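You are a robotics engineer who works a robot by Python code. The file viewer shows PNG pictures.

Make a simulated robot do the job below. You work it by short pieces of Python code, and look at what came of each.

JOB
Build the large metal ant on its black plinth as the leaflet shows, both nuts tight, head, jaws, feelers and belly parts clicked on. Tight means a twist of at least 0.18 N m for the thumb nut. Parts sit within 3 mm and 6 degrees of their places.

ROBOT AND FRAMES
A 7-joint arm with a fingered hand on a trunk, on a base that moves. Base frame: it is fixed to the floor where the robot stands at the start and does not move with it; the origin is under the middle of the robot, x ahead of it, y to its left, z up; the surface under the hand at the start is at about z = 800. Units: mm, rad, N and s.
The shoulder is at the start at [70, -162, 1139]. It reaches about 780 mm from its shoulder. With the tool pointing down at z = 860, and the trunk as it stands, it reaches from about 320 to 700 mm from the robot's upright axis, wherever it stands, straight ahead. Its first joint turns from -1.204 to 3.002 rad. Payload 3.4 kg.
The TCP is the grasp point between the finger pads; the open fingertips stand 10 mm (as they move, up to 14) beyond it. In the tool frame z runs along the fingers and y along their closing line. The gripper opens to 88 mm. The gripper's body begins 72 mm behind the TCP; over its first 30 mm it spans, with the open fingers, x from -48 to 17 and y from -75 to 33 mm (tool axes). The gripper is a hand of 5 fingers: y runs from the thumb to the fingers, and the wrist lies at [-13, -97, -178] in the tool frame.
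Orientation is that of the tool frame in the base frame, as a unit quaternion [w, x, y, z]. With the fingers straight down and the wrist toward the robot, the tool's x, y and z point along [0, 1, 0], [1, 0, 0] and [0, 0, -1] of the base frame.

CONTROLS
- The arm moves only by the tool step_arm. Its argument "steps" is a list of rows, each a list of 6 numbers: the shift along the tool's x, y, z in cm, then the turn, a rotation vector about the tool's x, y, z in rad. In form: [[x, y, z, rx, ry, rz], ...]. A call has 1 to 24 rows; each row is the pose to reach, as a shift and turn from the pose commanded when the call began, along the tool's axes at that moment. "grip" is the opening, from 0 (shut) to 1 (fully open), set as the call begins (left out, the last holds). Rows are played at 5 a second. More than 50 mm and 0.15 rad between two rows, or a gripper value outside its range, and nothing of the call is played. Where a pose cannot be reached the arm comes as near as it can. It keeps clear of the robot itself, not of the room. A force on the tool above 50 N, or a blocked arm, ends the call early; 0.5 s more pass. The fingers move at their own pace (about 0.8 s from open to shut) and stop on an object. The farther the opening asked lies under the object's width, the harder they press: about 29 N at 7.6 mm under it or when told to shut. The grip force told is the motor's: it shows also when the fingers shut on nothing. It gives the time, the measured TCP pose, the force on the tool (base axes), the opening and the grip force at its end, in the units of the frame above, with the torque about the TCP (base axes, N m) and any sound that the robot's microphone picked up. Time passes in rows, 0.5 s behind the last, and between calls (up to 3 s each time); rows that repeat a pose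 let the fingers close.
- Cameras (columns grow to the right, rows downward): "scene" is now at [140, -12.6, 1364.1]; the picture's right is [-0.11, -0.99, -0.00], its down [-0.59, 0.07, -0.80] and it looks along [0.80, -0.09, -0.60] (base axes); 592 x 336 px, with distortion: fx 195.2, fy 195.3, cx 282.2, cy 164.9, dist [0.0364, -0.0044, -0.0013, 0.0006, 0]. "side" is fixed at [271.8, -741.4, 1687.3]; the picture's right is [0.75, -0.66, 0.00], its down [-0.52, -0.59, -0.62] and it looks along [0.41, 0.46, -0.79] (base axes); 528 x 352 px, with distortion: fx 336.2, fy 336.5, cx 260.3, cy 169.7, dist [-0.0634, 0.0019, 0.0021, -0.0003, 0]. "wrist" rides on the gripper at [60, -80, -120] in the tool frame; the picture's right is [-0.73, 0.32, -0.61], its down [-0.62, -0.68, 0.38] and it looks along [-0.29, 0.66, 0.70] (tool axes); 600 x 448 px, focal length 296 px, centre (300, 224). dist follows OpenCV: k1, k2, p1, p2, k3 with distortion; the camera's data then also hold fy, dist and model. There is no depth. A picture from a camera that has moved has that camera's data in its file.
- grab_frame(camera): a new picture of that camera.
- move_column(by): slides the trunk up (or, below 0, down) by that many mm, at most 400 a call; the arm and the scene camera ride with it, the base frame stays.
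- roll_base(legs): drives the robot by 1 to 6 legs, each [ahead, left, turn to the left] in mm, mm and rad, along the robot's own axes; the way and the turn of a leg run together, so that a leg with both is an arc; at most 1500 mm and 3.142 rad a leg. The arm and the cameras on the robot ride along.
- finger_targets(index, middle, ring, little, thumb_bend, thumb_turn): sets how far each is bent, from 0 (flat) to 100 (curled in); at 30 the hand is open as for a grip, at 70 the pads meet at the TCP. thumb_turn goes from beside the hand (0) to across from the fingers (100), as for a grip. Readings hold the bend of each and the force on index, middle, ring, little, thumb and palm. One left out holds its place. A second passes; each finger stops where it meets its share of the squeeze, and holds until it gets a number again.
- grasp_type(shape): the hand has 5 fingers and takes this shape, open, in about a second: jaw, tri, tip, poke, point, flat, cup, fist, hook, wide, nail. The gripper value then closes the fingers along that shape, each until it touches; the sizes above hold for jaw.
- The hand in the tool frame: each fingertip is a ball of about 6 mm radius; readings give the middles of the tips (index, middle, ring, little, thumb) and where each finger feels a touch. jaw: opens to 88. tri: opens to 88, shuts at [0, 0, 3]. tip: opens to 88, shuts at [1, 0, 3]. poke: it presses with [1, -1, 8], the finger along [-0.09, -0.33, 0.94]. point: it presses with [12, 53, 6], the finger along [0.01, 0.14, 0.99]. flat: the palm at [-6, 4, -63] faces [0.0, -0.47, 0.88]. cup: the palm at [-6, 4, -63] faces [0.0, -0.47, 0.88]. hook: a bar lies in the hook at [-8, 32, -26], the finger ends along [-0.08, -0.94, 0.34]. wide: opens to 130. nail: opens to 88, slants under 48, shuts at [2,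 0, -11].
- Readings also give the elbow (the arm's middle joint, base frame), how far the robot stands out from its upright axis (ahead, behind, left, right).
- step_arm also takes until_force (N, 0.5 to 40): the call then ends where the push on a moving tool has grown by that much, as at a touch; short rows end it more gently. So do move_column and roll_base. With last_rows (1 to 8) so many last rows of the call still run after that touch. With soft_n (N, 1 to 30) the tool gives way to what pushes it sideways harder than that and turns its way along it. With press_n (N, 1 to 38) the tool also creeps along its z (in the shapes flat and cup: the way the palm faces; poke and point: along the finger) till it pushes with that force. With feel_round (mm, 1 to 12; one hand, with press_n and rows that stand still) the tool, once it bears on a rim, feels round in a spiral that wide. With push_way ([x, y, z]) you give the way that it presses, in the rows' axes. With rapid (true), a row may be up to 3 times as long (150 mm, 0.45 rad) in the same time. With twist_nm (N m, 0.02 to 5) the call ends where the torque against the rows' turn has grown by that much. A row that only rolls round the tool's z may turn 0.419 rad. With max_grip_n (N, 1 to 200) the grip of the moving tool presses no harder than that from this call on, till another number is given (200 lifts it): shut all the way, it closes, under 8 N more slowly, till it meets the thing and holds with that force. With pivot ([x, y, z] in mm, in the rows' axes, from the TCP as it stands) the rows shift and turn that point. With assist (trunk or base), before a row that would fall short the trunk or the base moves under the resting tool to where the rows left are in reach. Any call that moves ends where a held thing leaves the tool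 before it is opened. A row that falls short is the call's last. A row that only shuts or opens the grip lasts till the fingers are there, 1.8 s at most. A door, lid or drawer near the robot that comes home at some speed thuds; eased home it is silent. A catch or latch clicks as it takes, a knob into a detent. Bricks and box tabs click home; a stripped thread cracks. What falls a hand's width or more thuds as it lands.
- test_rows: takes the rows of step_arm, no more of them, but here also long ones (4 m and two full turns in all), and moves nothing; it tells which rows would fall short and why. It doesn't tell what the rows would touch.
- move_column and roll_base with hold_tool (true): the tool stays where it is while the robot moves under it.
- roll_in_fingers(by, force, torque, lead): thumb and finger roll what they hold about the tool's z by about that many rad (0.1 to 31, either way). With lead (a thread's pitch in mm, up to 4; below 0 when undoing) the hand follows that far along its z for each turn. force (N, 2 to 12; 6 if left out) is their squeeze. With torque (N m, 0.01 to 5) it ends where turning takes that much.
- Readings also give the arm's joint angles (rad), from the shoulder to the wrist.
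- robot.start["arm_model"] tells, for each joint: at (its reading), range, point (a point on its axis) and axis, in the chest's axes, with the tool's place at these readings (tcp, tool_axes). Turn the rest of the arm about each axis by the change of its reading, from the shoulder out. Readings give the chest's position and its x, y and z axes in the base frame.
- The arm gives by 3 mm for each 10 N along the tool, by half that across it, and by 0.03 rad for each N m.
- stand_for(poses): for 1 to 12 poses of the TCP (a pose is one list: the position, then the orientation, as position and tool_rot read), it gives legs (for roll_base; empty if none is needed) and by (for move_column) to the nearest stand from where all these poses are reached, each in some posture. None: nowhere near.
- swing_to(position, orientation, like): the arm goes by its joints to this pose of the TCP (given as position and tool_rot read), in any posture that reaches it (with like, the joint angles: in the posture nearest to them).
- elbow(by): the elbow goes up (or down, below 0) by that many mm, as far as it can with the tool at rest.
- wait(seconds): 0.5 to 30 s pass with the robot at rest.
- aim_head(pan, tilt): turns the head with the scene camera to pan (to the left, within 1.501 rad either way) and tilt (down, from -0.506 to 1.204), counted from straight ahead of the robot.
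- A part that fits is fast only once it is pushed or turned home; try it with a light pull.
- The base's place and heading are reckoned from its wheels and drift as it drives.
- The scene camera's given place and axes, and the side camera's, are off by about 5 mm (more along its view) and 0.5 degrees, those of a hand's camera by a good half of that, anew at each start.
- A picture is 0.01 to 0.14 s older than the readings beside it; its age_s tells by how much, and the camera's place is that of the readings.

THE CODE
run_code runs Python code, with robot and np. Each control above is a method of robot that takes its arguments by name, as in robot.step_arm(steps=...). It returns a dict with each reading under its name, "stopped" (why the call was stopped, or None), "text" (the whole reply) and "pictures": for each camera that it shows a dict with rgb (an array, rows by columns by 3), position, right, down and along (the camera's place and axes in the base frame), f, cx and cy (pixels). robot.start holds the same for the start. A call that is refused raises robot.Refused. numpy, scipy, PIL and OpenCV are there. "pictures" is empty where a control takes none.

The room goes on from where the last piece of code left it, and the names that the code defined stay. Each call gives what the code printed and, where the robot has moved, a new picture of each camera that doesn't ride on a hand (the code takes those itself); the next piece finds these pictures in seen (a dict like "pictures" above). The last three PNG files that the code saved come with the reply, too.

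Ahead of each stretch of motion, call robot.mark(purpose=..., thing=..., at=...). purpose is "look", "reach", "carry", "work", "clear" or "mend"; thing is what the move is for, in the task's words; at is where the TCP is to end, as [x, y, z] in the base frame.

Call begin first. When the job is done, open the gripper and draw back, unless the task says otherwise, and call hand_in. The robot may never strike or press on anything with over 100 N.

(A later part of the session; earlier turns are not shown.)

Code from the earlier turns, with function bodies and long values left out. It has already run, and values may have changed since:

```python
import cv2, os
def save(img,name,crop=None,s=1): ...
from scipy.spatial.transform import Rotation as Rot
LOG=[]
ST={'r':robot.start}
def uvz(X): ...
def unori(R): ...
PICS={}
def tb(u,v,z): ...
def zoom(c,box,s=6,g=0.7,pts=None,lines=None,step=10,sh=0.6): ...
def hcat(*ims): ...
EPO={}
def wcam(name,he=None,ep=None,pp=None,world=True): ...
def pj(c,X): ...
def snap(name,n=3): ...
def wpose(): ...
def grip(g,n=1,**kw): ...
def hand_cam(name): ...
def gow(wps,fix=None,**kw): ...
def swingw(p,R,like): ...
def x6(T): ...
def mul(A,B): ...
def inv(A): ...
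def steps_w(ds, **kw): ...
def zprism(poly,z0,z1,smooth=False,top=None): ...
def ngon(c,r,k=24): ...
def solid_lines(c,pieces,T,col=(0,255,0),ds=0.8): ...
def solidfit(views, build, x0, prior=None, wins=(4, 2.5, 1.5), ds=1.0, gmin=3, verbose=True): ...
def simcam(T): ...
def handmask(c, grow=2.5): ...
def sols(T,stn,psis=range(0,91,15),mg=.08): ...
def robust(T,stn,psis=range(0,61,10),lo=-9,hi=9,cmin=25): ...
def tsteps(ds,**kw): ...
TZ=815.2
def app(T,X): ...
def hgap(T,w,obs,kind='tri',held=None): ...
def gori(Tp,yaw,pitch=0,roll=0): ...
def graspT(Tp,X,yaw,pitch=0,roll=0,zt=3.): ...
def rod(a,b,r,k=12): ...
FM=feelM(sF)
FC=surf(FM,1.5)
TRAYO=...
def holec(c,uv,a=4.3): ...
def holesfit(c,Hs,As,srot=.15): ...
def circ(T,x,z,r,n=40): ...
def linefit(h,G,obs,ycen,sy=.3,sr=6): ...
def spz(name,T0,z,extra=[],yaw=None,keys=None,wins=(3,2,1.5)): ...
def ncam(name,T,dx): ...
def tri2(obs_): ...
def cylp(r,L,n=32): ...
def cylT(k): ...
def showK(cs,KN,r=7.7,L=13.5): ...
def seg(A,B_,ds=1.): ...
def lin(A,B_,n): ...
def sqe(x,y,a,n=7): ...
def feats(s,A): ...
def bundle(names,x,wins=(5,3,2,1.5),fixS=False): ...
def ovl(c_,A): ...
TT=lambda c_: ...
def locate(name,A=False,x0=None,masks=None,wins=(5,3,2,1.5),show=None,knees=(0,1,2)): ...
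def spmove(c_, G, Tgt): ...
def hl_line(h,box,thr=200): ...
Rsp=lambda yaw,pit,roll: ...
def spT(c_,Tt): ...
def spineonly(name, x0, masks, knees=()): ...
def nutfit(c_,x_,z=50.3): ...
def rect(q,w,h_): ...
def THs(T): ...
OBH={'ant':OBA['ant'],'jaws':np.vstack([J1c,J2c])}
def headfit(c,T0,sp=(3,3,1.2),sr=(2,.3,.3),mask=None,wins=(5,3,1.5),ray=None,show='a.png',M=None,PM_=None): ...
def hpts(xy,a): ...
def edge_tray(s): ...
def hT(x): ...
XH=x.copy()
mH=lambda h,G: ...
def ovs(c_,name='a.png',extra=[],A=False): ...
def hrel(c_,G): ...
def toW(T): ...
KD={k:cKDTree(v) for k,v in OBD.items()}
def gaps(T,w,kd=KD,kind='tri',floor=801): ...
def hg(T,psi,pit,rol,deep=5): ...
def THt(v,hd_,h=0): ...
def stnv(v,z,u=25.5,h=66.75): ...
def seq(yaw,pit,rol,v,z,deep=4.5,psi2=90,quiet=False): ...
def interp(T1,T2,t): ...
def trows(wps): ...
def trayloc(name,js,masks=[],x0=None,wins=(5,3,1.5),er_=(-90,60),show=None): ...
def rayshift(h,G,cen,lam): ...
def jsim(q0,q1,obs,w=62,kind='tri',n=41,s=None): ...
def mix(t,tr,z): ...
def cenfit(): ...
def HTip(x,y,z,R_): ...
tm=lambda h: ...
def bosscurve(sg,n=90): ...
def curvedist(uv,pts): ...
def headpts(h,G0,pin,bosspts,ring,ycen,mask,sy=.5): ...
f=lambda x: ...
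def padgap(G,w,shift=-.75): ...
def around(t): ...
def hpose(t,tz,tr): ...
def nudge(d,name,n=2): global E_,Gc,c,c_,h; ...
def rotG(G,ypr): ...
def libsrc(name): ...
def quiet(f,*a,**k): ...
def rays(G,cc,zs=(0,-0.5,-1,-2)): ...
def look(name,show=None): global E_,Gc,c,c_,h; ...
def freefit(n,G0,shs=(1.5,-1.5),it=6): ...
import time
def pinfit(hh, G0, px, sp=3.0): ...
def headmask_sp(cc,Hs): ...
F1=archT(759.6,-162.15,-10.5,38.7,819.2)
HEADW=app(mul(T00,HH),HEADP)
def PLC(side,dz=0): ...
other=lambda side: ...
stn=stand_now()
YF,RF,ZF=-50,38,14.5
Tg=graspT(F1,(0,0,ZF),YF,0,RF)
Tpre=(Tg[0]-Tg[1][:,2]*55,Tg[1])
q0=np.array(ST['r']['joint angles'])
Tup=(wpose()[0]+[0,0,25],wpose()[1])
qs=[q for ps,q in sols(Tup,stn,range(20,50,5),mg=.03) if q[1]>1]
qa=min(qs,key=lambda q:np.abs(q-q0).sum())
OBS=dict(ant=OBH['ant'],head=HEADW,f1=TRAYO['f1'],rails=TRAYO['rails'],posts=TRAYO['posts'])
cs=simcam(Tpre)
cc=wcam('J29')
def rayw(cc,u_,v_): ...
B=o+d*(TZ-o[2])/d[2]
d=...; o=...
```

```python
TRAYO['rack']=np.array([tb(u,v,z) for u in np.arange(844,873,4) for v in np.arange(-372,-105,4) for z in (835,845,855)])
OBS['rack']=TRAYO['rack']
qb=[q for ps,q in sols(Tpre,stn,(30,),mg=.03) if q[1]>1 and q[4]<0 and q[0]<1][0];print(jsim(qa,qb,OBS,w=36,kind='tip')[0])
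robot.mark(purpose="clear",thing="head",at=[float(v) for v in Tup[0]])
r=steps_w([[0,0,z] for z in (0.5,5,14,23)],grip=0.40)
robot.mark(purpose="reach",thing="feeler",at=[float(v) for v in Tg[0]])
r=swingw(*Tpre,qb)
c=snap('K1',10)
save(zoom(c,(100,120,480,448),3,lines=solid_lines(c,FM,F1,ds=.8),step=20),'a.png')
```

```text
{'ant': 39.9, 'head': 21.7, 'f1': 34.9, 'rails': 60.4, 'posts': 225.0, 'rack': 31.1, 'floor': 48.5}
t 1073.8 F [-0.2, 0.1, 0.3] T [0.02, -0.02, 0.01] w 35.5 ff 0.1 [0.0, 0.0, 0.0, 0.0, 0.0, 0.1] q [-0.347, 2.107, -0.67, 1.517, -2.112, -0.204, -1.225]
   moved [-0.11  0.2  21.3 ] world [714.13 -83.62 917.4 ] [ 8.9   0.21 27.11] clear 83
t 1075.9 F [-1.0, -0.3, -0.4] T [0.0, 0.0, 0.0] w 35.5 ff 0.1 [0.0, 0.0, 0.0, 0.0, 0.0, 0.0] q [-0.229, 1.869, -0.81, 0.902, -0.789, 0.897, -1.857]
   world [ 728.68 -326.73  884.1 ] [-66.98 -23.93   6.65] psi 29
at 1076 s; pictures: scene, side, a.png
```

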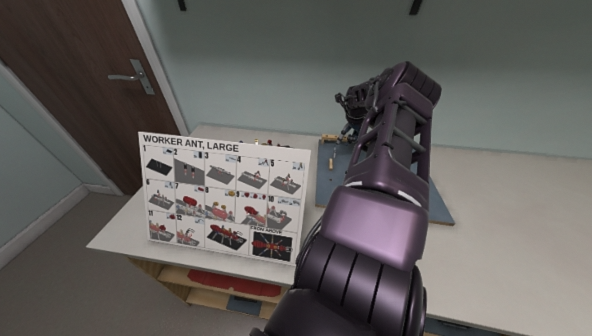

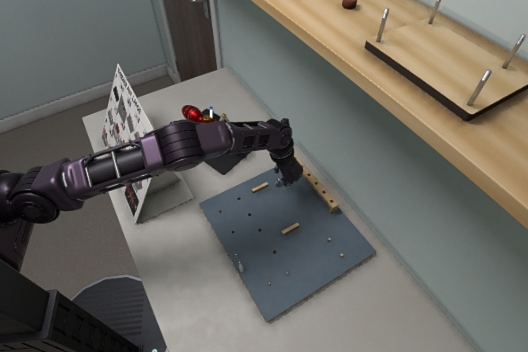

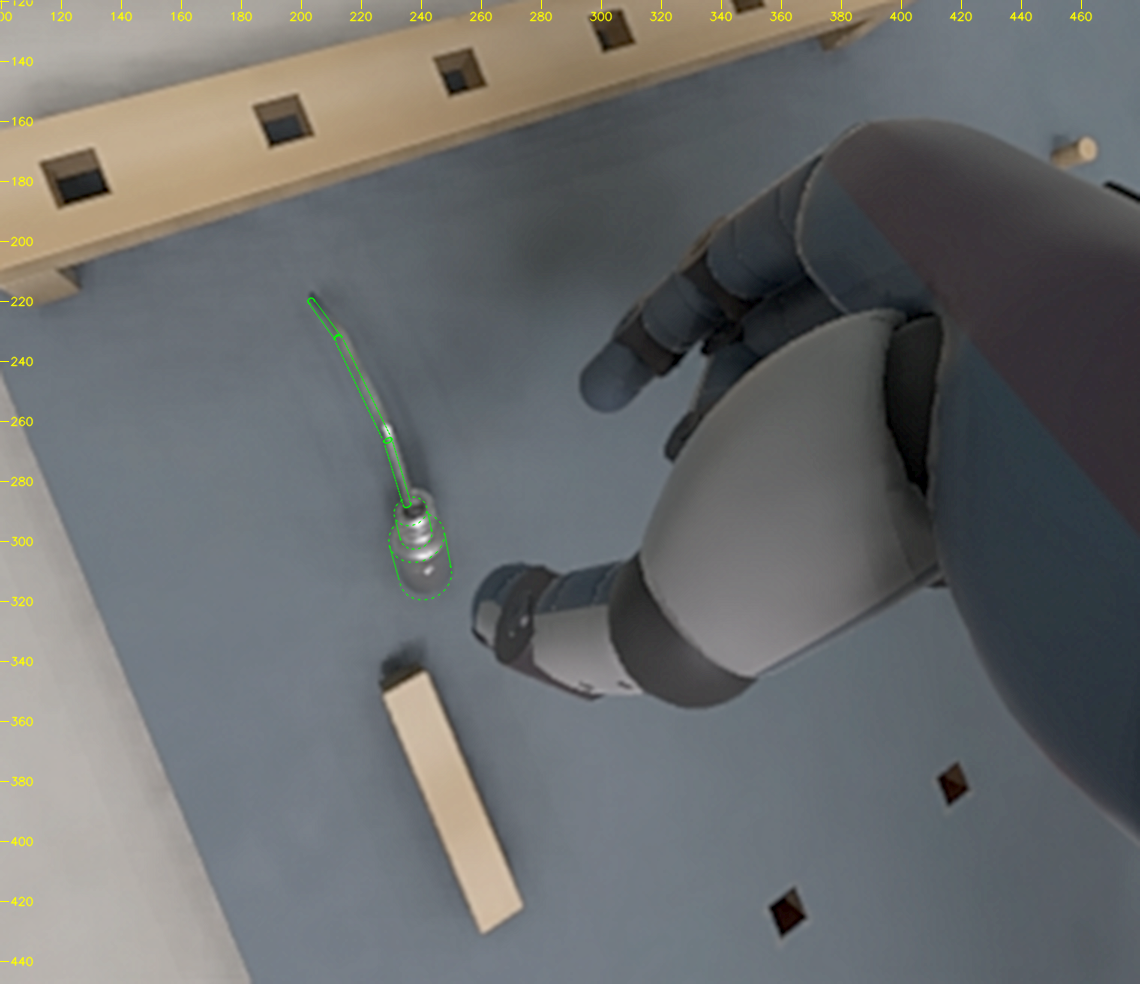

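```python
print(XH.round(1))
ct=trayloc('K1',[1,2],er_=(-90,60),show='b.png')
def zs(cc,box,s,lo=None,hi=None,lines=None):
    c2=dict(cc);im=cc['rgb'].astype(float);x0,y0,x1,y1=[int(a) for a in box];p=im[max(y0,0):y1,max(x0,0):x1]
    l=np.percentile(p,1,axis=(0,1)) if lo is None else lo;hh_=np.percentile(p,98,axis=(0,1)) if hi is None else hi
    c2['rgb']=np.clip((im-l)/(hh_-l)*255,0,255).astype(cc['rgb'].dtype);return zoom(c2,box,s,lines=lines)
b=(190,205,270,330)
save(hcat(zs(ct,b,7),zs(ct,b,7,lines=solid_lines(ct,FM,F1,ds=.8))),'a.png')
```

```text
[ 600.  -265.1  588.1 -329.3  577.2 -388.3  562.4 -467.4  529.4 -262.   514.6 -341.     4.5    3.6  -99.1    0.1  601.5 -257.8  815.6 -100.7    0.
   -0.5   -0.    -0.     0.     0.    -0.4    1.1   -0.5    0.    -0.     0.     0.1    0.2    1.4   -0.     0.     0.     0.5    1.6    0.4   -0.
   -0.    -0.1]
trayloc [-0.16  0.04 -0.31 -0.    0.   -0.01] sd [0.7  0.38 0.87] n 64 med 0.14
at 1076 s; pictures: b.png, a.png
```

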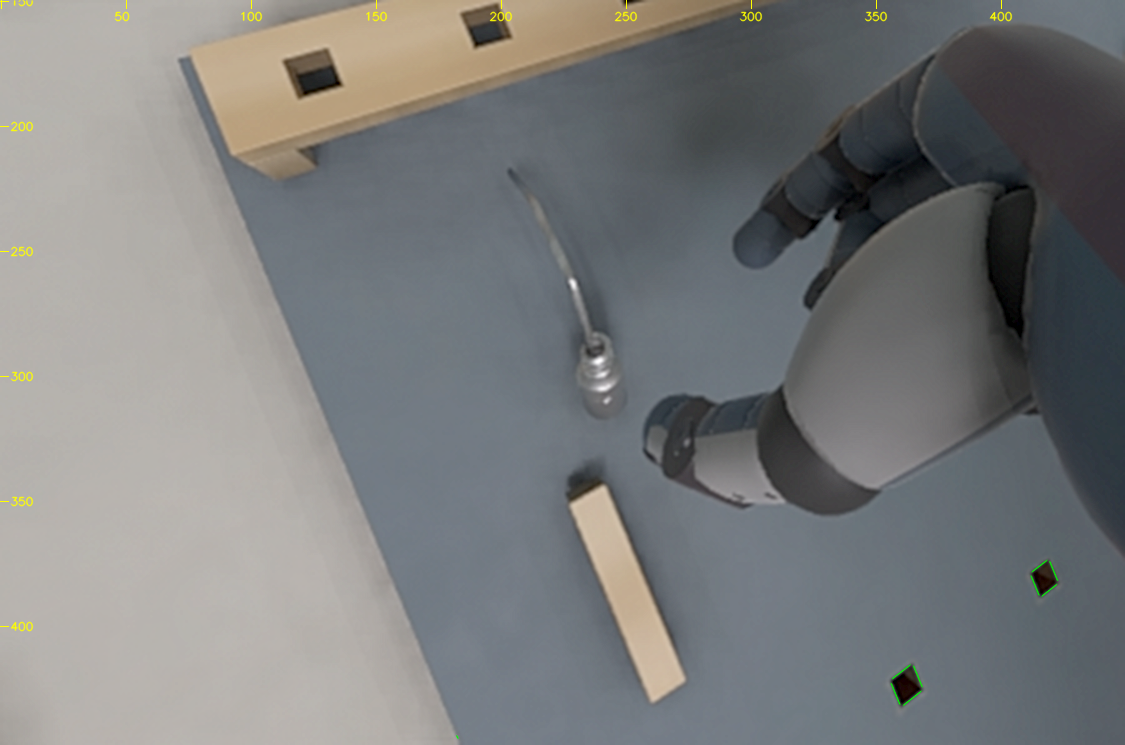

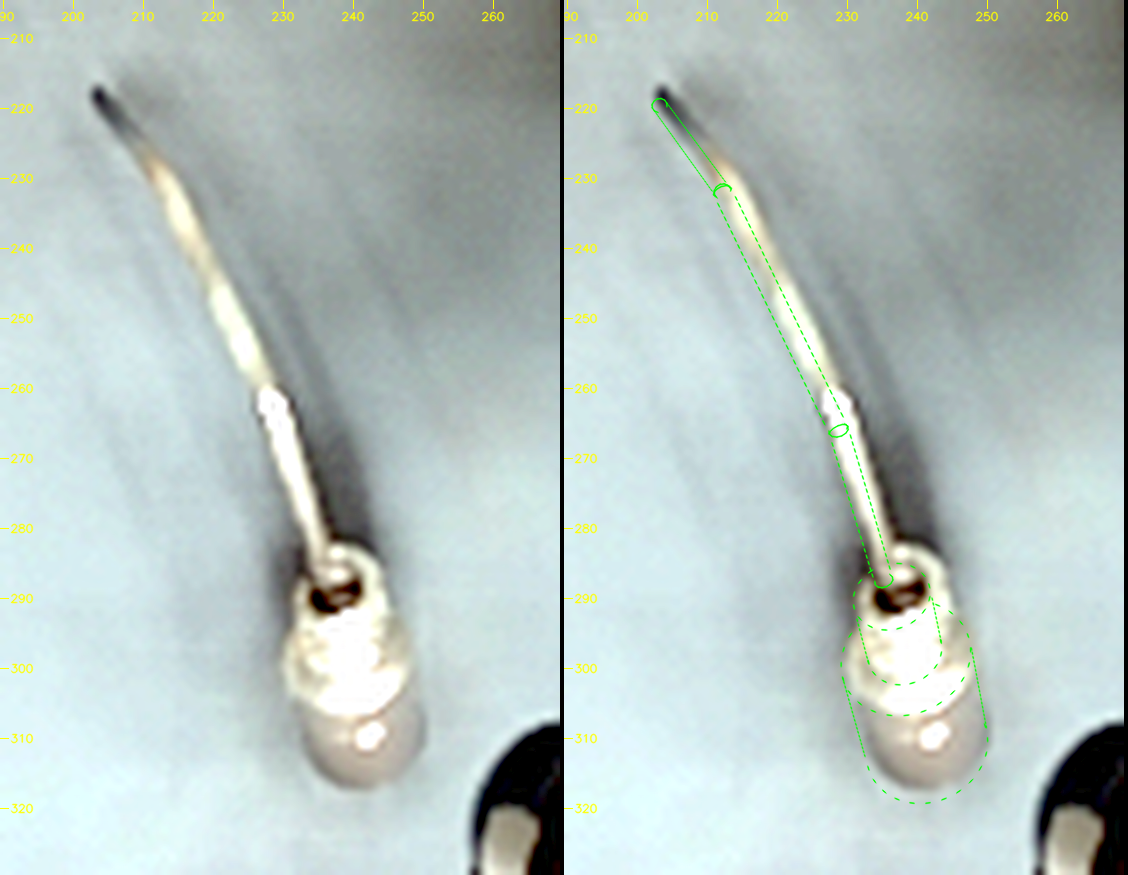

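```python
vs=[]
for n in PICS:
    try: cc=wcam(n)
    except Exception: continue
    if PICS[n]['rgb'].shape[1]!=600: continue
    P_=app(F1,[(0,0,0),(0,0,18),(6,0,47),(56,0,41)]);dd=(P_-cc['position'])@cc['along']
    if dd.min()<50: continue
    u_=pj(cc,P_);dist=np.linalg.norm(cc['position']-P_[1])
    if dist<330 and (u_[:2,0]>10).all() and (u_[:2,0]<590).all() and (u_[:2,1]>10).all() and (u_[:2,1]<440).all():
        hid=any(cv2.pointPolygonTest(np.array(m,np.float32),tuple(map(float,u_[1])),False)>0 for m in handmask(cc))
        if not hid:
            cf=app(inv(F1),cc['position']);vs.append(n);print(n,round(dist),u_[1].round(),(cf/np.linalg.norm(cf)).round(2),EPO.get(n))
```

```text
T2 298 [251. 208.] [-0.91  0.29  0.29] None
T3 299 [254. 210.] [-0.91  0.3   0.29] 1
T4 298 [246. 204.] [-0.92  0.28  0.29] 2
T5 241 [363. 345.] [-0.99 -0.04  0.12] 2
G1 220 [395. 333.] [-1.   -0.07  0.02] 2
T7 329 [244. 135.] [-0.8  -0.55  0.23] 3
G5i 278 [142. 111.] [-0.93 -0.25  0.26] 3
R5 271 [ 30. 229.] [-0.84  0.05  0.54] 5
R16 185 [135. 309.] [-0.87 -0.32  0.38] 7
R17 142 [180. 294.] [-0.85 -0.4   0.33] 7
R18 144 [183. 301.] [-0.86 -0.39  0.31] 7
Y1 300 [226. 207.] [-0.8  -0.48  0.36] 8
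B2 255 [203. 160.] [-0.97 -0.07  0.24] 12
B3 225 [231. 123.] [-0.99 -0.11  0.12] 12
B4 223 [226. 125.] [-0.98 -0.11  0.14] 12
N1 191 [108. 235.] [-0.73  0.28  0.63] 18
N7 162 [393. 377.] [-0.4   0.21  0.89] 18
N7b 162 [393. 377.] [-0.4   0.21  0.89] 18
N8 146 [459. 376.] [-0.25  0.24  0.94] 18
N9 145 [459. 377.] [-0.25  0.24  0.94] 18
N9b 145 [459. 377.] [-0.25  0.24  0.94] 18
N11 144 [449. 388.] [-0.27  0.2   0.94] 18
N12 133 [457. 396.] [-0.37  0.19  0.91] 18
N13 134 [460. 404.] [-0.38  0.18  0.91] 18
N30 166 [380. 375.] [-0.41  0.28  0.87] 18
N31 147 [454. 375.] [-0.25  0.31  0.92] 18
N33 139 [104. 278.] [-0.75  0.01  0.66] 18
N34 120 [113. 262.] [-0.77  0.01  0.64] 18
A1 244 [320.  91.] [-0.98  0.21  0.03] 18
A2 225 [352.  72.] [-0.98  0.21 -0.07] 18
A3 224 [352.  71.] [-0.97  0.21 -0.07] 18
A4 242 [310.  89.] [-0.98  0.2   0.06] 18
A11 253 [256.  30.] [-0.99 -0.05  0.12] 19
A14 258 [249.  31.] [-0.99 -0.06  0.14] 19
J1 316 [364. 114.] [-0.96  0.24 -0.14] 19
J2 304 [385. 101.] [-0.94  0.25 -0.21] 19
J3 308 [384. 105.] [-0.94  0.25 -0.21] 19
J4 317 [360. 115.] [-0.94  0.24 -0.26] 19
J5 315 [363. 116.] [-0.93  0.25 -0.27] 19
J6 316 [362. 115.] [-0.93  0.24 -0.27] 19
J7 328 [342. 131.] [-0.95  0.24 -0.19] 19
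J13 318 [291.  67.] [-0.98 -0.02 -0.2 ] 20
J14 308 [309.  46.] [-0.96 -0.02 -0.27] 20
J15 308 [307.  45.] [-0.96 -0.03 -0.27] 20
J16 317 [290.  65.] [-0.98 -0.02 -0.2 ] 20
J17 287 [258. 123.] [-1.    0.02 -0.01] 20
J18 287 [258. 123.] [-1.    0.02 -0.01] 20
J29 320 [163. 138.] [-0.83 -0.55 -0.11] 20
J30 318 [160. 132.] [-0.83 -0.55 -0.12] 20
J31 318 [160. 132.] [-0.83 -0.55 -0.12] 20
H2 255 [359. 158.] [-0.96  0.25 -0.09] 20
H3 255 [357. 158.] [-0.96  0.25 -0.09] 20
H4 284 [318. 191.] [-0.97  0.22  0.07] 20
H14 240 [175. 138.] [-0.87  0.37  0.32] 20
H15 198 [ 70. 132.] [-0.78  0.47  0.42] 20
H16 171 [67. 77.] [-0.76  0.56  0.33] 20
H17 171 [67. 77.] [-0.76  0.56  0.33] 20
H18 184 [ 65. 110.] [-0.77  0.51  0.39] 20
K1 203 [238. 298.] [-0.46  0.09  0.88] 20
at 1076 s; pictures: none, as the robot has not moved
```

```python
def fview(n,F=None,size=400,lines=False,M=None,cam=None,pad=14):
    cc=wcam(n) if cam is None else cam;F=F1 if F is None else F
    u_=pj(cc,app(F,[(0,0,0),(-6,0,0),(0,0,18),(6,0,47),(32,0,52),(56,0,41)]));lo=u_.min(0)-pad;hi=u_.max(0)+pad;m=(lo+hi)/2;w_=(hi-lo).max()/2
    b=(m[0]-w_,m[1]-w_,m[0]+w_,m[1]+w_)
    im=zoom(cc,b,size/2/w_,lines=solid_lines(cc,FM if M is None else M,F,ds=.8) if lines else None,step=20)
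    im=np.array(im);im=cv2.resize(im,(size,size));cv2.putText(im,n,(size-70,size-10),0,.7,(255,255,0),2);return im
rows=[np.hstack([fview(n,size=430) for n in ns]) for ns in (['R17','N1','N33'],['N34','N7','N12'],['H17','N31','R16'])]
save(np.vstack(rows),'a.png')
```

```text
at 1076 s; pictures: a.png
```

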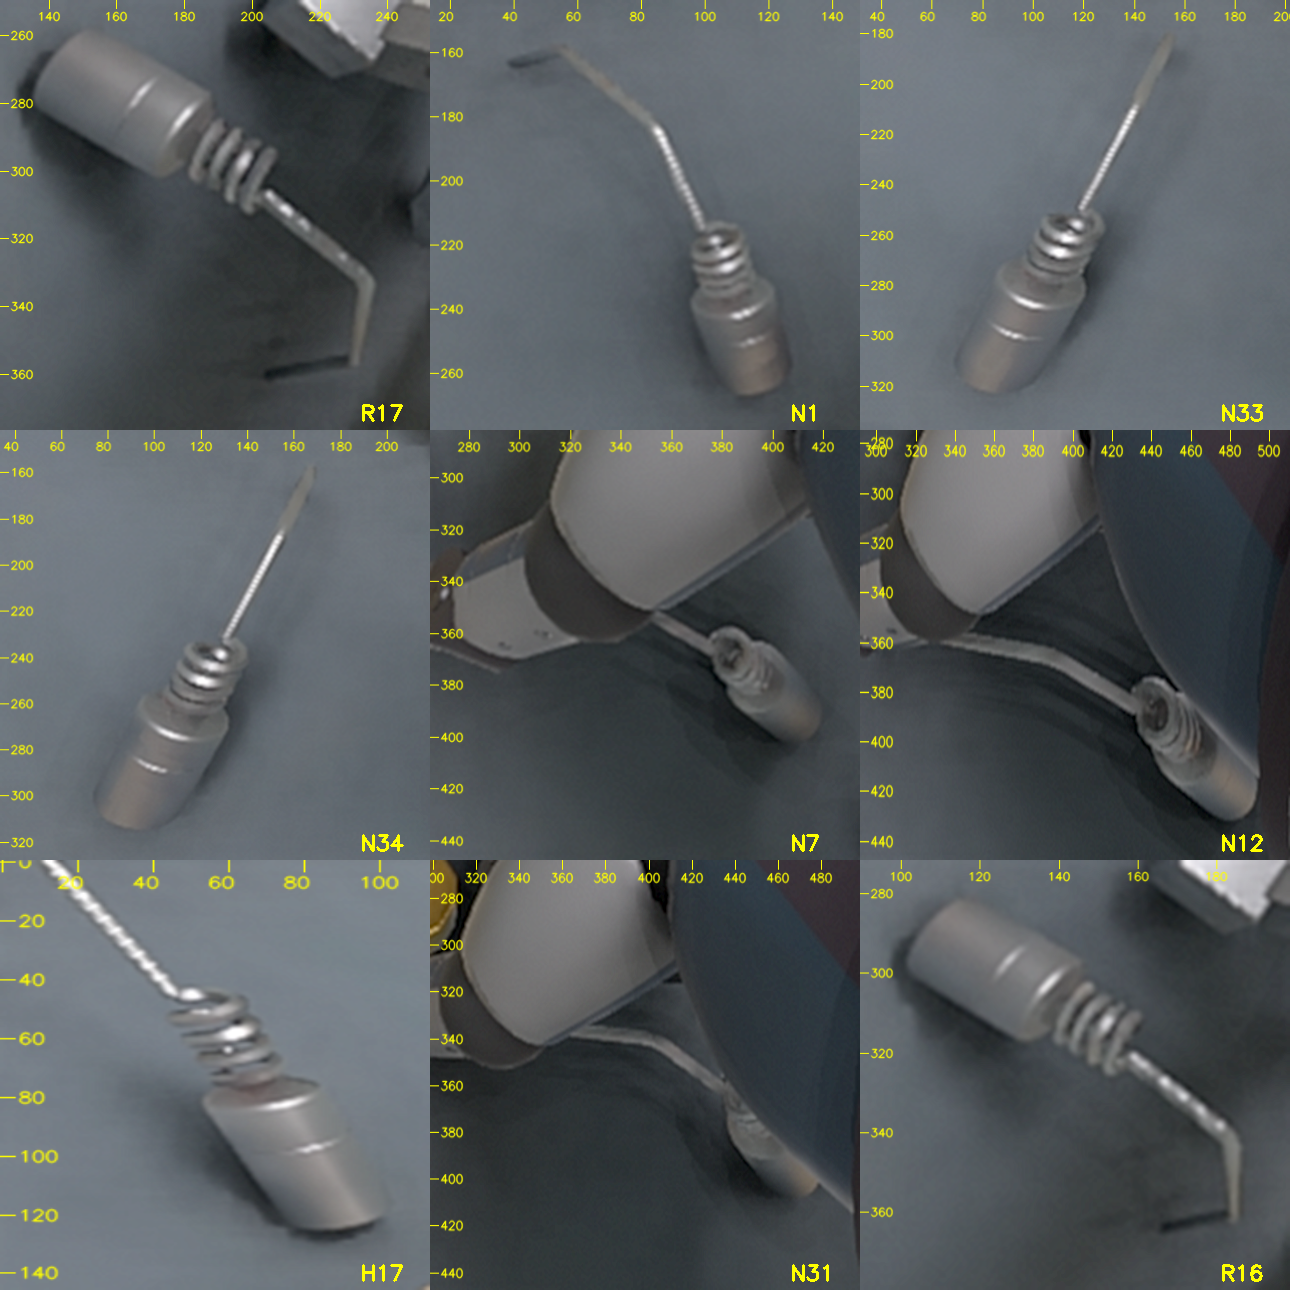

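```python
rows=[np.hstack([fview(n,size=430,lines=True) for n in ns]) for ns in (['R17','N1','N34'],['N7','N12','H14'])]
save(np.vstack(rows),'a.png')
```

```text
at 1076 s; pictures: a.png
```

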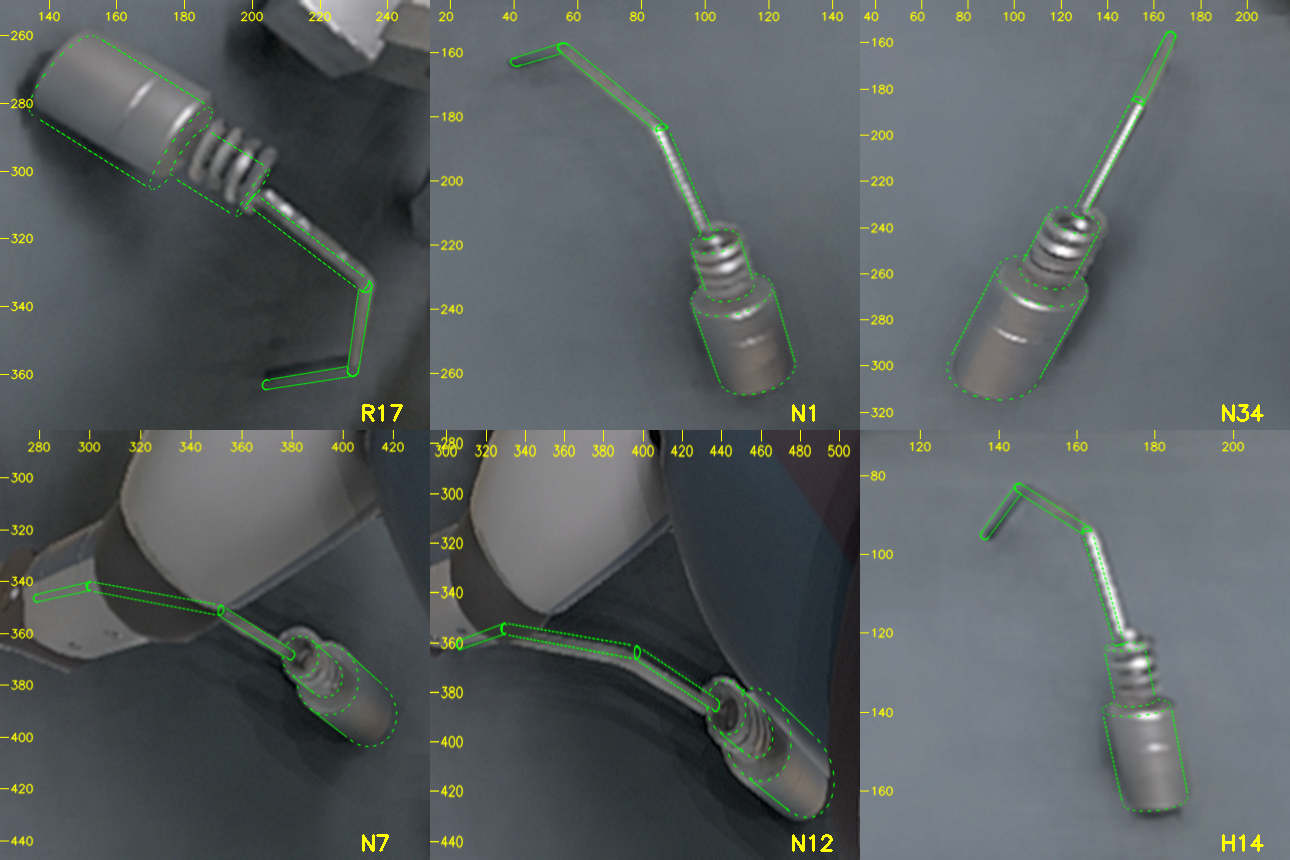

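```python
def feelM2(s,spring=True):
    rs,Ls,rsp,Lsp,sx,w0x,ax,az,kx,kz,tx,tz,r1,r2,r3=s
    P=[zprism(ngon((0,0),rs,24),0,Ls,smooth=True)]
    if spring: P.append(rod((sx*.1,0,Ls+1.2),(sx,0,Lsp),rsp,16))
    for a,b_,r_ in [((w0x,0,Lsp),(ax,0,az),r1),((ax,0,az),(kx,0,kz),r2),((kx,0,kz),(tx,0,tz),r3)]:
        p=rod(a,b_,r_);p['nocaps']=True;P.append(p)
    return P
s2=np.array([6,17.4,3.6,29,.5,1.84,5.7,46.92,31.83,51.6,56.03,40.91,.85,.8,.72])
NV=['R16','R17','N1','N33','N34','N7','N12','H14','H15','H17','K1']
CV=[(wcam(n),handmask(wcam(n))) for n in NV]
def rotF(F,ypr,d=(0,0,0),cen=(0,0,14)):
    R_=F[1]@Rot.from_euler('ZYX',ypr,degrees=True).as_matrix();C=app(F,cen);return (C+np.array(d)-R_@cen,R_)
D0=[]
for n,v in zip(NV,CV):
    x=quiet(solidfit,[v],lambda x:[(feelM2(s2),(F1[0]+x,F1[1]))],np.zeros(3),prior=lambda x:x/1.0,wins=(4,2.5,1.5),ds=1.0);D0.append(x);print(n,x.round(2))
D0=np.array(D0)
def build(x):
    M=feelM2(x[:15]);return [(M,rotF(F1,x[15:18],x[18+3*i:21+3*i])) for i in range(len(NV))]
x0=np.r_[s2,0,0,0,D0.ravel()]
t0=time.time()
x=solidfit(CV,build,x0,prior=lambda x:np.r_[(x[:15]-s2)/1.0,x[15:18]/3,x[18:]/1.0],wins=(2,1.5,1.2),ds=1.2);print(time.time()-t0)
XF=x;B=build(x)
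rows=[np.hstack([fview(n,F=B[NV.index(n)][1],size=430,lines=True,M=B[0][0]) for n in ns]) for ns in (['R17','N1','N34'],['K1','N12','H14'])]
save(np.vstack(rows),'a.png')
```

```text
R16 [ 0.15  0.9  -0.98]
R17 [-0.02  1.41 -0.47]
N1 [-0.13  0.19 -0.25]
N33 [ 0.12 -0.18 -0.42]
N34 [ 0.21 -0.63 -0.44]
N7 [ 0.65 -0.39 -0.06]
N12 [ 0.85  0.59 -0.39]
H14 [-0.29 -0.99 -0.17]
H15 [-0.16 -0.23 -0.22]
H17 [-0.42  0.   -0.07]
K1 [ 0.6  -0.88  0.25]
solidfit n [109, 165, 168, 141, 134, 87, 99, 152, 94, 83, 166] median 0.28 
  x [ 5.98 17.67  3.69 29.19  0.45  1.84  6.67 46.75 31.88 50.96 55.58 39.94  0.5   0.88  0.86 -0.32 -1.07 -0.25 -0.18  0.82 -0.58 -0.22  1.43 -0.24
 -0.21  0.38  0.21 -0.01 -0.17 -0.16  0.12 -0.59 -0.49  0.67 -0.41  0.19  0.95  0.6   0.07 -0.29 -0.87  0.49 -0.28 -0.07 -0.13 -0.37 -0.1  -0.51
  0.43 -0.89  0.22] 
  sd [0.03 0.12 0.05 0.14 0.17 0.25 0.34 0.2  0.44 0.27 0.92 0.51 0.03 0.03 0.04 0.11 0.41 0.09 0.42 0.16 0.52 0.32 0.16 0.37 0.2  0.25 0.61 0.24 0.07
 0.8  0.19 0.07 0.66 0.25 0.18 0.84 0.22 0.13 0.71 0.41 0.38 0.58 0.27 0.45 0.63 0.28 0.51 0.56 0.22 0.11 0.89]
11.168198347091675
at 1076 s; pictures: a.png
```

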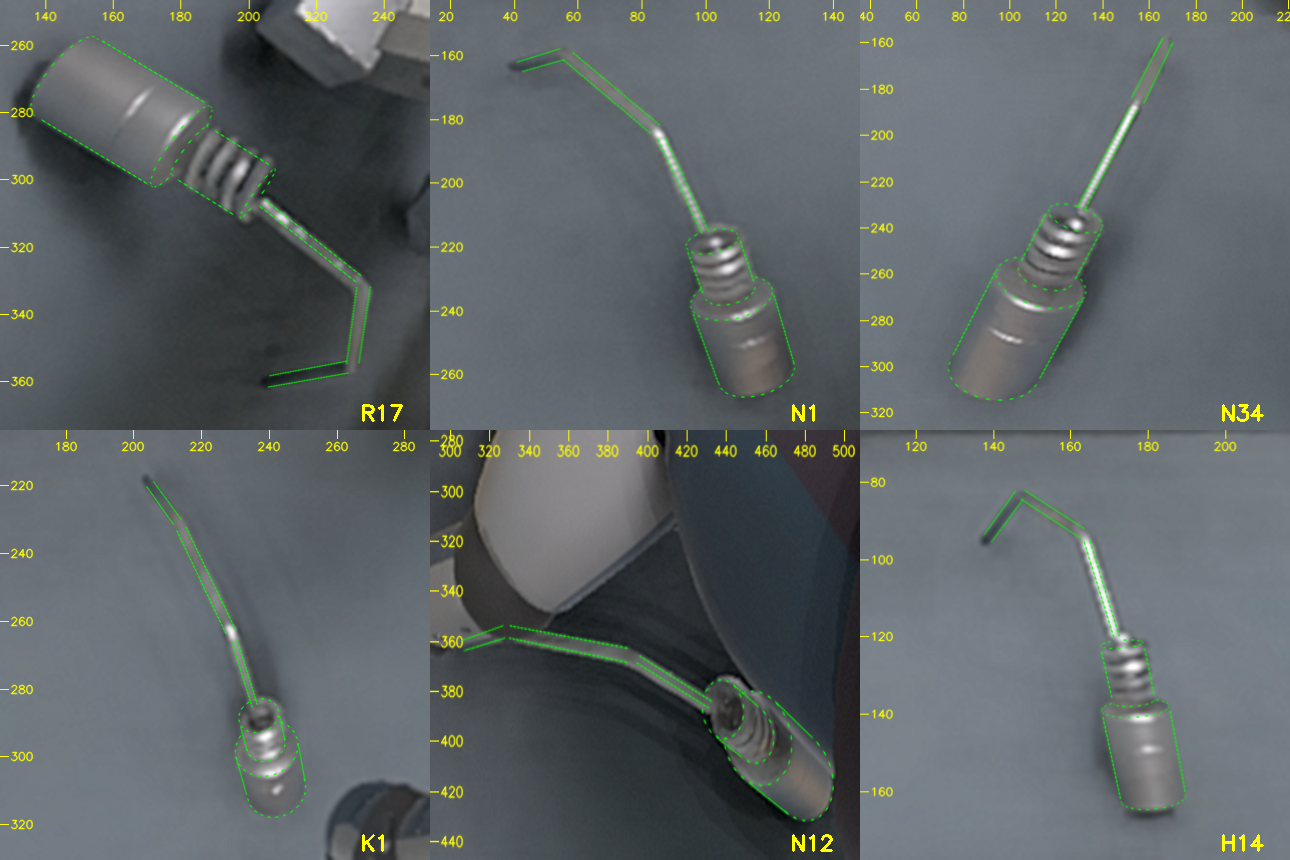

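```python
sG=XF[:15].copy();sG[12]=0.7;sG[10:12]=(56.3,39.6);FM2=feelM2(sG)
F1=rotF(F1,XF[15:18],XF[-3:]);print(uvz(F1[0]),x6(F1))
def gT(F,yaw=None,rl=None,z=None,back=0.,off=(0.2,-0.75,2.9)):
    R=gori(F,YF if yaw is None else yaw,0,RF if rl is None else rl);return (app(F,(0,0,ZF if z is None else z))-R@np.array(off)-R[:,2]*back,R)
T5=gT(F1,back=5)
r=gow([T5],v=15,w=0.1,grip=0.23,fix=0.5,hold=1);print(r['fingertips'])
c=snap('K2',10)
def featfit(cc,F,sp=1.5,sr=(.3,.3,.3),wins=(4,2.5,1.5),mask=None,M=None,show='a.png',spz=None):
    M=FM2 if M is None else M;m=handmask(cc,1.0) if mask is None else mask
    x=solidfit([(cc,m)],lambda x:[(M,rotF(F,x[3:],x[:3]))],np.zeros(6),prior=lambda x:np.r_[x[:3]/np.array([sp,sp,sp if spz is None else spz]),x[3:]/np.array(sr)],wins=wins,ds=.7)
    F=rotF(F,x[3:],x[:3])
    if show: save(np.hstack([fview('',F=F,cam=cc,size=640,pad=22),fview('',F=F,cam=cc,size=640,lines=True,M=M,pad=22)]),show)
    return F
Fk=featfit(c,F1,spz=0.8);Tn=(c['tp'],c['tR']);G=mul(inv(Tn),Fk);print('grip pt in tool',app(G,(0,0,ZF)).round(2))
```

```text
[ 760.39 -163.01  819.26] [ 716.91 -301.35  819.26  -10.91   37.63   -0.5 ]
t 1078.2 F [-0.2, -0.5, 0.3] T [0.0, 0.04, 0.01] w 18.0 ff 0.0 [0.0, 0.0, 0.0, 0.1, 0.1, 0.0] q [-0.382, 1.815, -0.656, 0.965, -0.916, 0.798, -1.702]
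   world [ 726.19 -307.39  839.7 ] [-67.24 -22.55   7.15] err [ 0.19 -0.6   2.04] psi 29 clear 105
[[0.0, 15.1, 2.5], [-6.4, -2.9, -39.1], [-21.2, -5.8, -46.4], [-30.8, -7.8, -52.2], [0.3, -16.8, 3.3]]
solidfit n [304] median 0.36 
  x [ 0.01 -0.28  0.59 -0.03  0.02 -0.02] 
  sd [0.12 0.17 0.6  0.22 0.26 0.18]
grip pt in tool [-0.05 -0.57  9.36]
at 1078 s; pictures: scene, side, a.png
```

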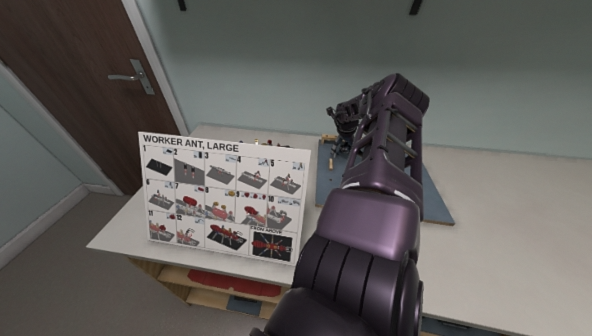

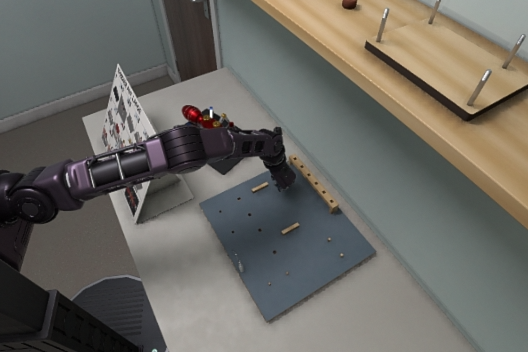

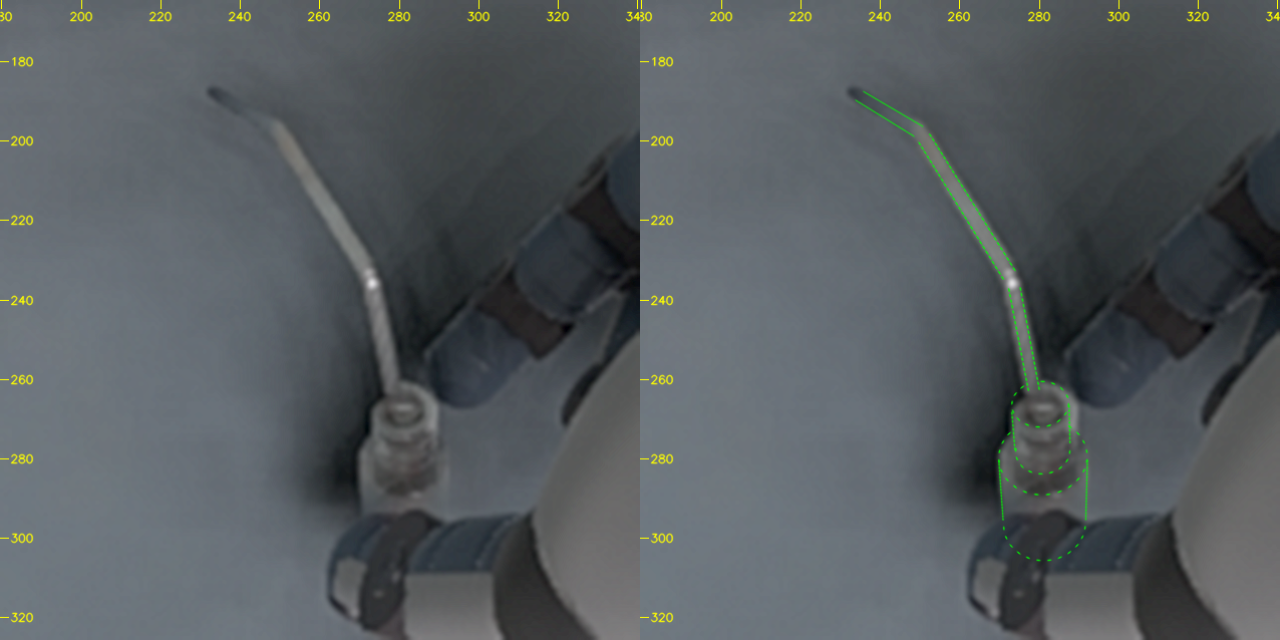

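```python
r=tsteps([(-0.1,0.15,3.2),(-0.2,0.3,6.2),(-0.2,0.3,6.2)]);print(r['fingertips'])
c=snap('K3',10)
Fk=featfit(c,Fk,spz=0.8);Tn=(c['tp'],c['tR']);G=mul(inv(Tn),Fk);print('grip pt in tool',app(G,(0,0,ZF)).round(2),Fk[0][2])
```

```text
t 1078.9 F [0.5, -0.5, -0.7] T [-0.03, 0.03, 0.02] w 18.0 ff 0.1 [0.0, 0.0, 0.0, 0.0, 0.0, 0.0] q [-0.405, 1.805, -0.628, 0.97, -0.935, 0.789, -1.682]
   moved [-0.59  3.49 -7.5 ] world [ 725.6 -303.9  832.2] [-67.24 -22.55   7.15] clear 103
[[0.0, 15.1, 2.5], [-6.4, -2.9, -39.1], [-21.2, -5.8, -46.4], [-30.8, -7.8, -52.2], [0.3, -16.8, 3.3]]
solidfit n [269] median 0.30 
  x [ 0.17  0.97 -0.18  0.09  0.14  0.08] 
  sd [0.12 0.18 0.57 0.23 0.25 0.18]
grip pt in tool [ 0.64 -0.96  1.62] 819.700348671762
at 1079 s; pictures: scene, side, a.png
```

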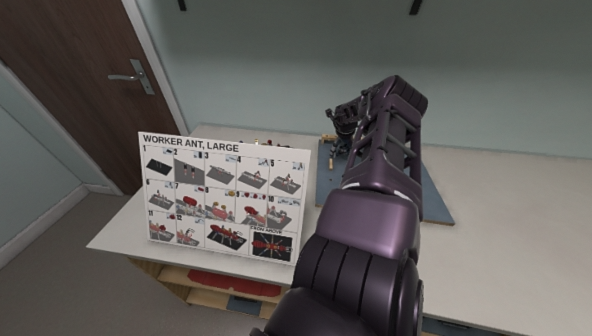

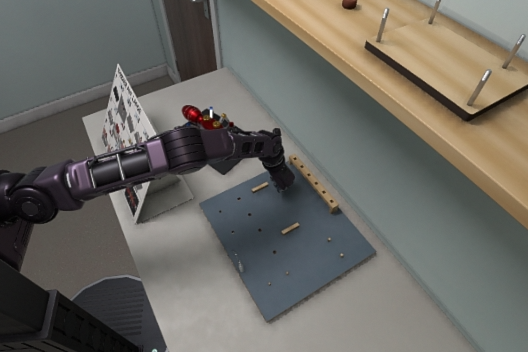

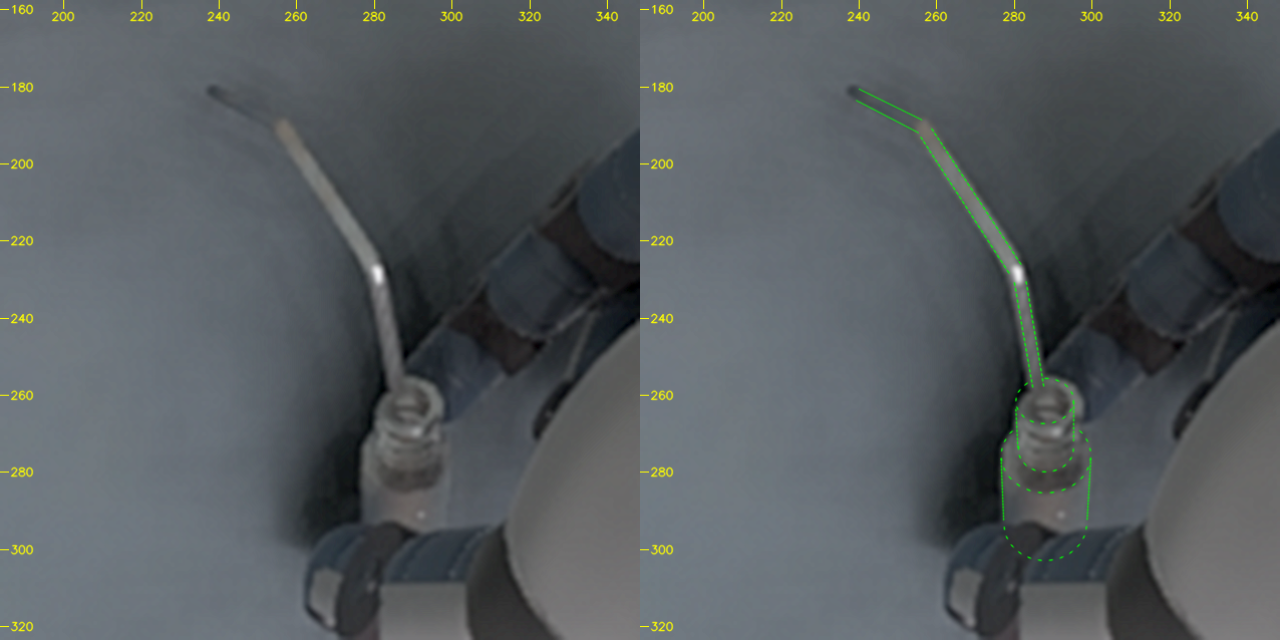

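```python
G3=G
r=grip(0.0,8,max_grip_n=5)
c=snap('K4',10);h=hand_cam('K4')
def hfit(h,G,sp=1.,sr=(4,4,4),wins=(4,2.5,1.5),ray=.5,show='a.png',mask=None,M=None,cen=(0,0,14.)):
    M=FM2 if M is None else M;m=tm2(h) if mask is None else mask;C=app(G,cen);d=C-h['position'];d/=np.linalg.norm(d)
    x=solidfit([(h,m)],lambda x:[(M,rotF(G,x[3:],x[:3],cen))],np.zeros(6),prior=lambda x:np.r_[x[:3]/sp,x[3:]/np.array(sr),x[:3]@d/ray],wins=wins,ds=.7)
    G=rotF(G,x[3:],x[:3],cen)
    if show: save(np.hstack([fview('',F=G,cam=h,size=640,pad=22),fview('',F=G,cam=h,size=640,lines=True,M=M,pad=22)]),show)
    print('  G',x6(G).round(2),'grip pt',app(G,(0,0,ZF)).round(2));return G
tm2=lambda h:[handmask(h,0.5)[i] for i in (0,3,4)]
G=hfit(h,G3,sp=1.5)
print(x6(mul(inv(G3),G)).round(2))
```

```text
t 1080.8 F [-0.6, 0.2, 1.0] T [0.01, 0.01, -0.02] w 6.0 ff 3.2 [3.7, 0.0, 0.0, 0.1, 3.5, 0.1] q [-0.405, 1.805, -0.628, 0.97, -0.935, 0.789, -1.684]
   > mean force: [0.01, -0.12, -0.01]
   > touch: [[-0.7, 6.0, 2.3], -, -, -, [-1.1, -5.7, 3.0]]
   tips [[0.9, 8.5, 4.3], [-7.0, -3.6, -44.7], [-21.8, -4.8, -51.7], [-30.6, -5.7, -56.4], [0.1, -10.4, 3.9]]
solidfit n [272] median 0.42 
  x [-0.27 -0.03 -0.45  2.1   0.22 -0.92] 
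  sd [0.19 0.27 0.35 0.56 0.67 0.3 ]
  G [ -8.71  -0.92  12.47  44.57 -29.62 153.64] grip pt [ 0.38 -1.    1.18]
[-0.44 -0.51  0.19  2.1   0.22 -0.92]
at 1081 s; pictures: scene, side, a.png
```

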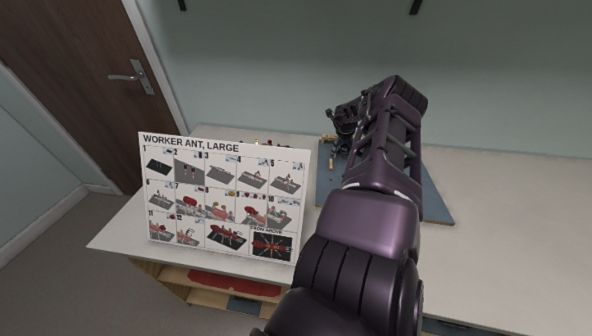

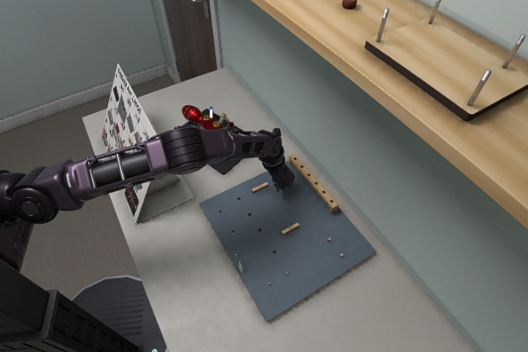

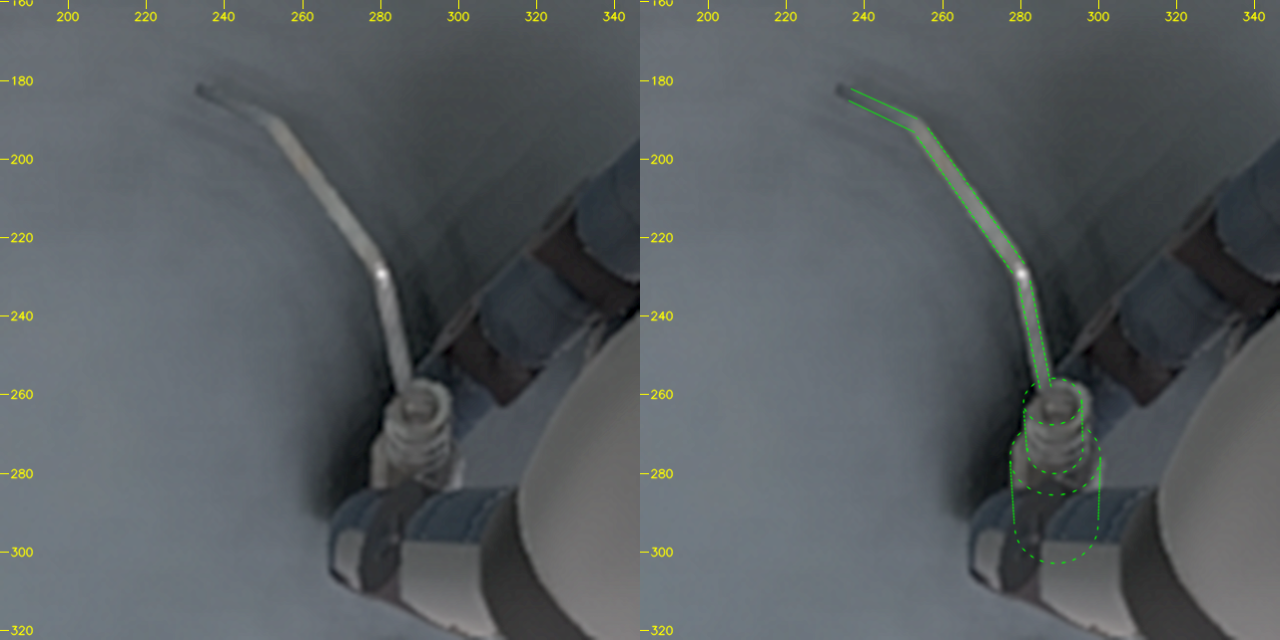

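```python
G4=G
ks=[k for k in LOG[-1][-1] if 'robot' in k or 'stand' in k];print(ks)
last=None
for e in LOG:
    d=e[-1];v=tuple(np.round(np.ravel(d[ks[0]]),0)) if ks[0] in d else None
    if v!=last: print(d['time_s'],d.get(ks[0]));last=v
print(ST['r']['stands out'] if 'stands out' in ST['r'] else [ (k,ST['r'][k]) for k in ks])
```

```text
('roll0', <Signature (u, v, hrel=None, hold=False)>)
['robot x, y, heading', 'stands out']
1.3 [4.2, -2.5, -0.0]
14.9 [-2.0, -23.2, 0.469]
24.0 [7.2, -54.5, 0.932]
71.9 [-72.0, -475.6, 0.937]
134.3 [10.1, -61.8, 0.926]
146.1 [-5.4, -149.6, 0.927]
158.1 [36.2, 51.8, 0.932]
177.1 [7.5, -62.4, 0.931]
178.4 [7.4, -62.5, 0.931]
192.3 [7.5, -62.5, 0.931]
194.5 [7.4, -62.5, 0.931]
198.3 [-55.7, -409.0, 0.923]
216.3 [35.5, 48.3, 0.915]
244.7 [-149.3, -478.3, 0.913]
298.1 [51.8, 163.5, 0.914]
310.1 [-27.7, -218.2, 0.921]
325.0 [81.9, 276.6, 0.916]
335.8 [-46.8, -337.9, 0.919]
350.8 [66.9, 276.7, 0.932]
352.5 [66.7, 275.8, 0.932]
364.9 [-87.8, -462.7, 0.948]
384.3 [61.8, 219.5, 0.956]
394.0 [4.1, -99.0, 0.953]
788.1 [23.7, -10.9, 0.955]
894.2 [-3.3, -112.6, 0.953]
[322.0, 261.0, 261.0, 753.0]
at 1081 s; pictures: none, as the robot has not moved
```

```python
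Thov=mul(PLC(1,45),inv(G4));print(uvz(Thov[0]),unori(Thov[1]))
T0w=wpose();evv=tb(0,1,0)-tb(0,0,0)
for dv in (215,260,300,400):
    Tb=(Thov[0]-evv*dv,Thov[1]);m=robust(Tb,stn,psis=range(0,61,10));print(dv,round(m[0],2),m[1],None if m[2] is None else m[2].round(2))
Tb=(Thov[0]-evv*240,Thov[1])
W1=(T0w[0]+[0,0,25],T0w[1]);W2=interp(W1,Tb,.45);W2=(W2[0]+[0,0,12],W2[1])
trows([W1,W2,Tb])
for W in (W1,interp(W1,W2,.5),W2,interp(W2,Tb,.5),Tb): print(hgap(W,8,{k:TRAYO[k] for k in ('rails','rack')},'tip',held=app(G4,FC[::10])))
```

```text
[723.72  54.97 940.67] [-133.31   -0.32   38.84]
215 0.22 0 [-0.84  2.34 -0.57  1.31 -1.02  1.15  0.1 ]
260 0.28 0 [-0.74  2.29 -0.69  1.36 -1.08  1.08  0.09]
300 0.32 0 [-0.66  2.24 -0.79  1.38 -1.14  1.03  0.08]
400 0.45 0 [-0.41  2.12 -1.1   1.34 -1.25  0.91 -0.01]
every row is in reach
fingertips at the last pose, as now bent (base frame): [[661.0, -336.0, 937.0], [643.0, -301.0, 970.0], [634.0, -289.0, 967.0], [627.0, -281.0, 964.0], [674.0, -321.0, 937.0]]
{'rails': (31.2, 'thumb', 26.1), 'rack': (52.0, 'index', 14.5)}
{'rails': (49.3, 'thumb', 42.6), 'rack': (77.3, 'index', 32.5)}
{'rails': (71.6, 'thumb', 65.2), 'rack': (97.8, 'index', 68.8)}
{'rails': (88.0, 'thumb', 82.9), 'rack': (116.4, 'thumb', 107.7)}
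{'rails': (105.9, 'thumb', 100.9), 'rack': (133.4, 'thumb', 133.1)}
at 1081 s; pictures: scene, side
```

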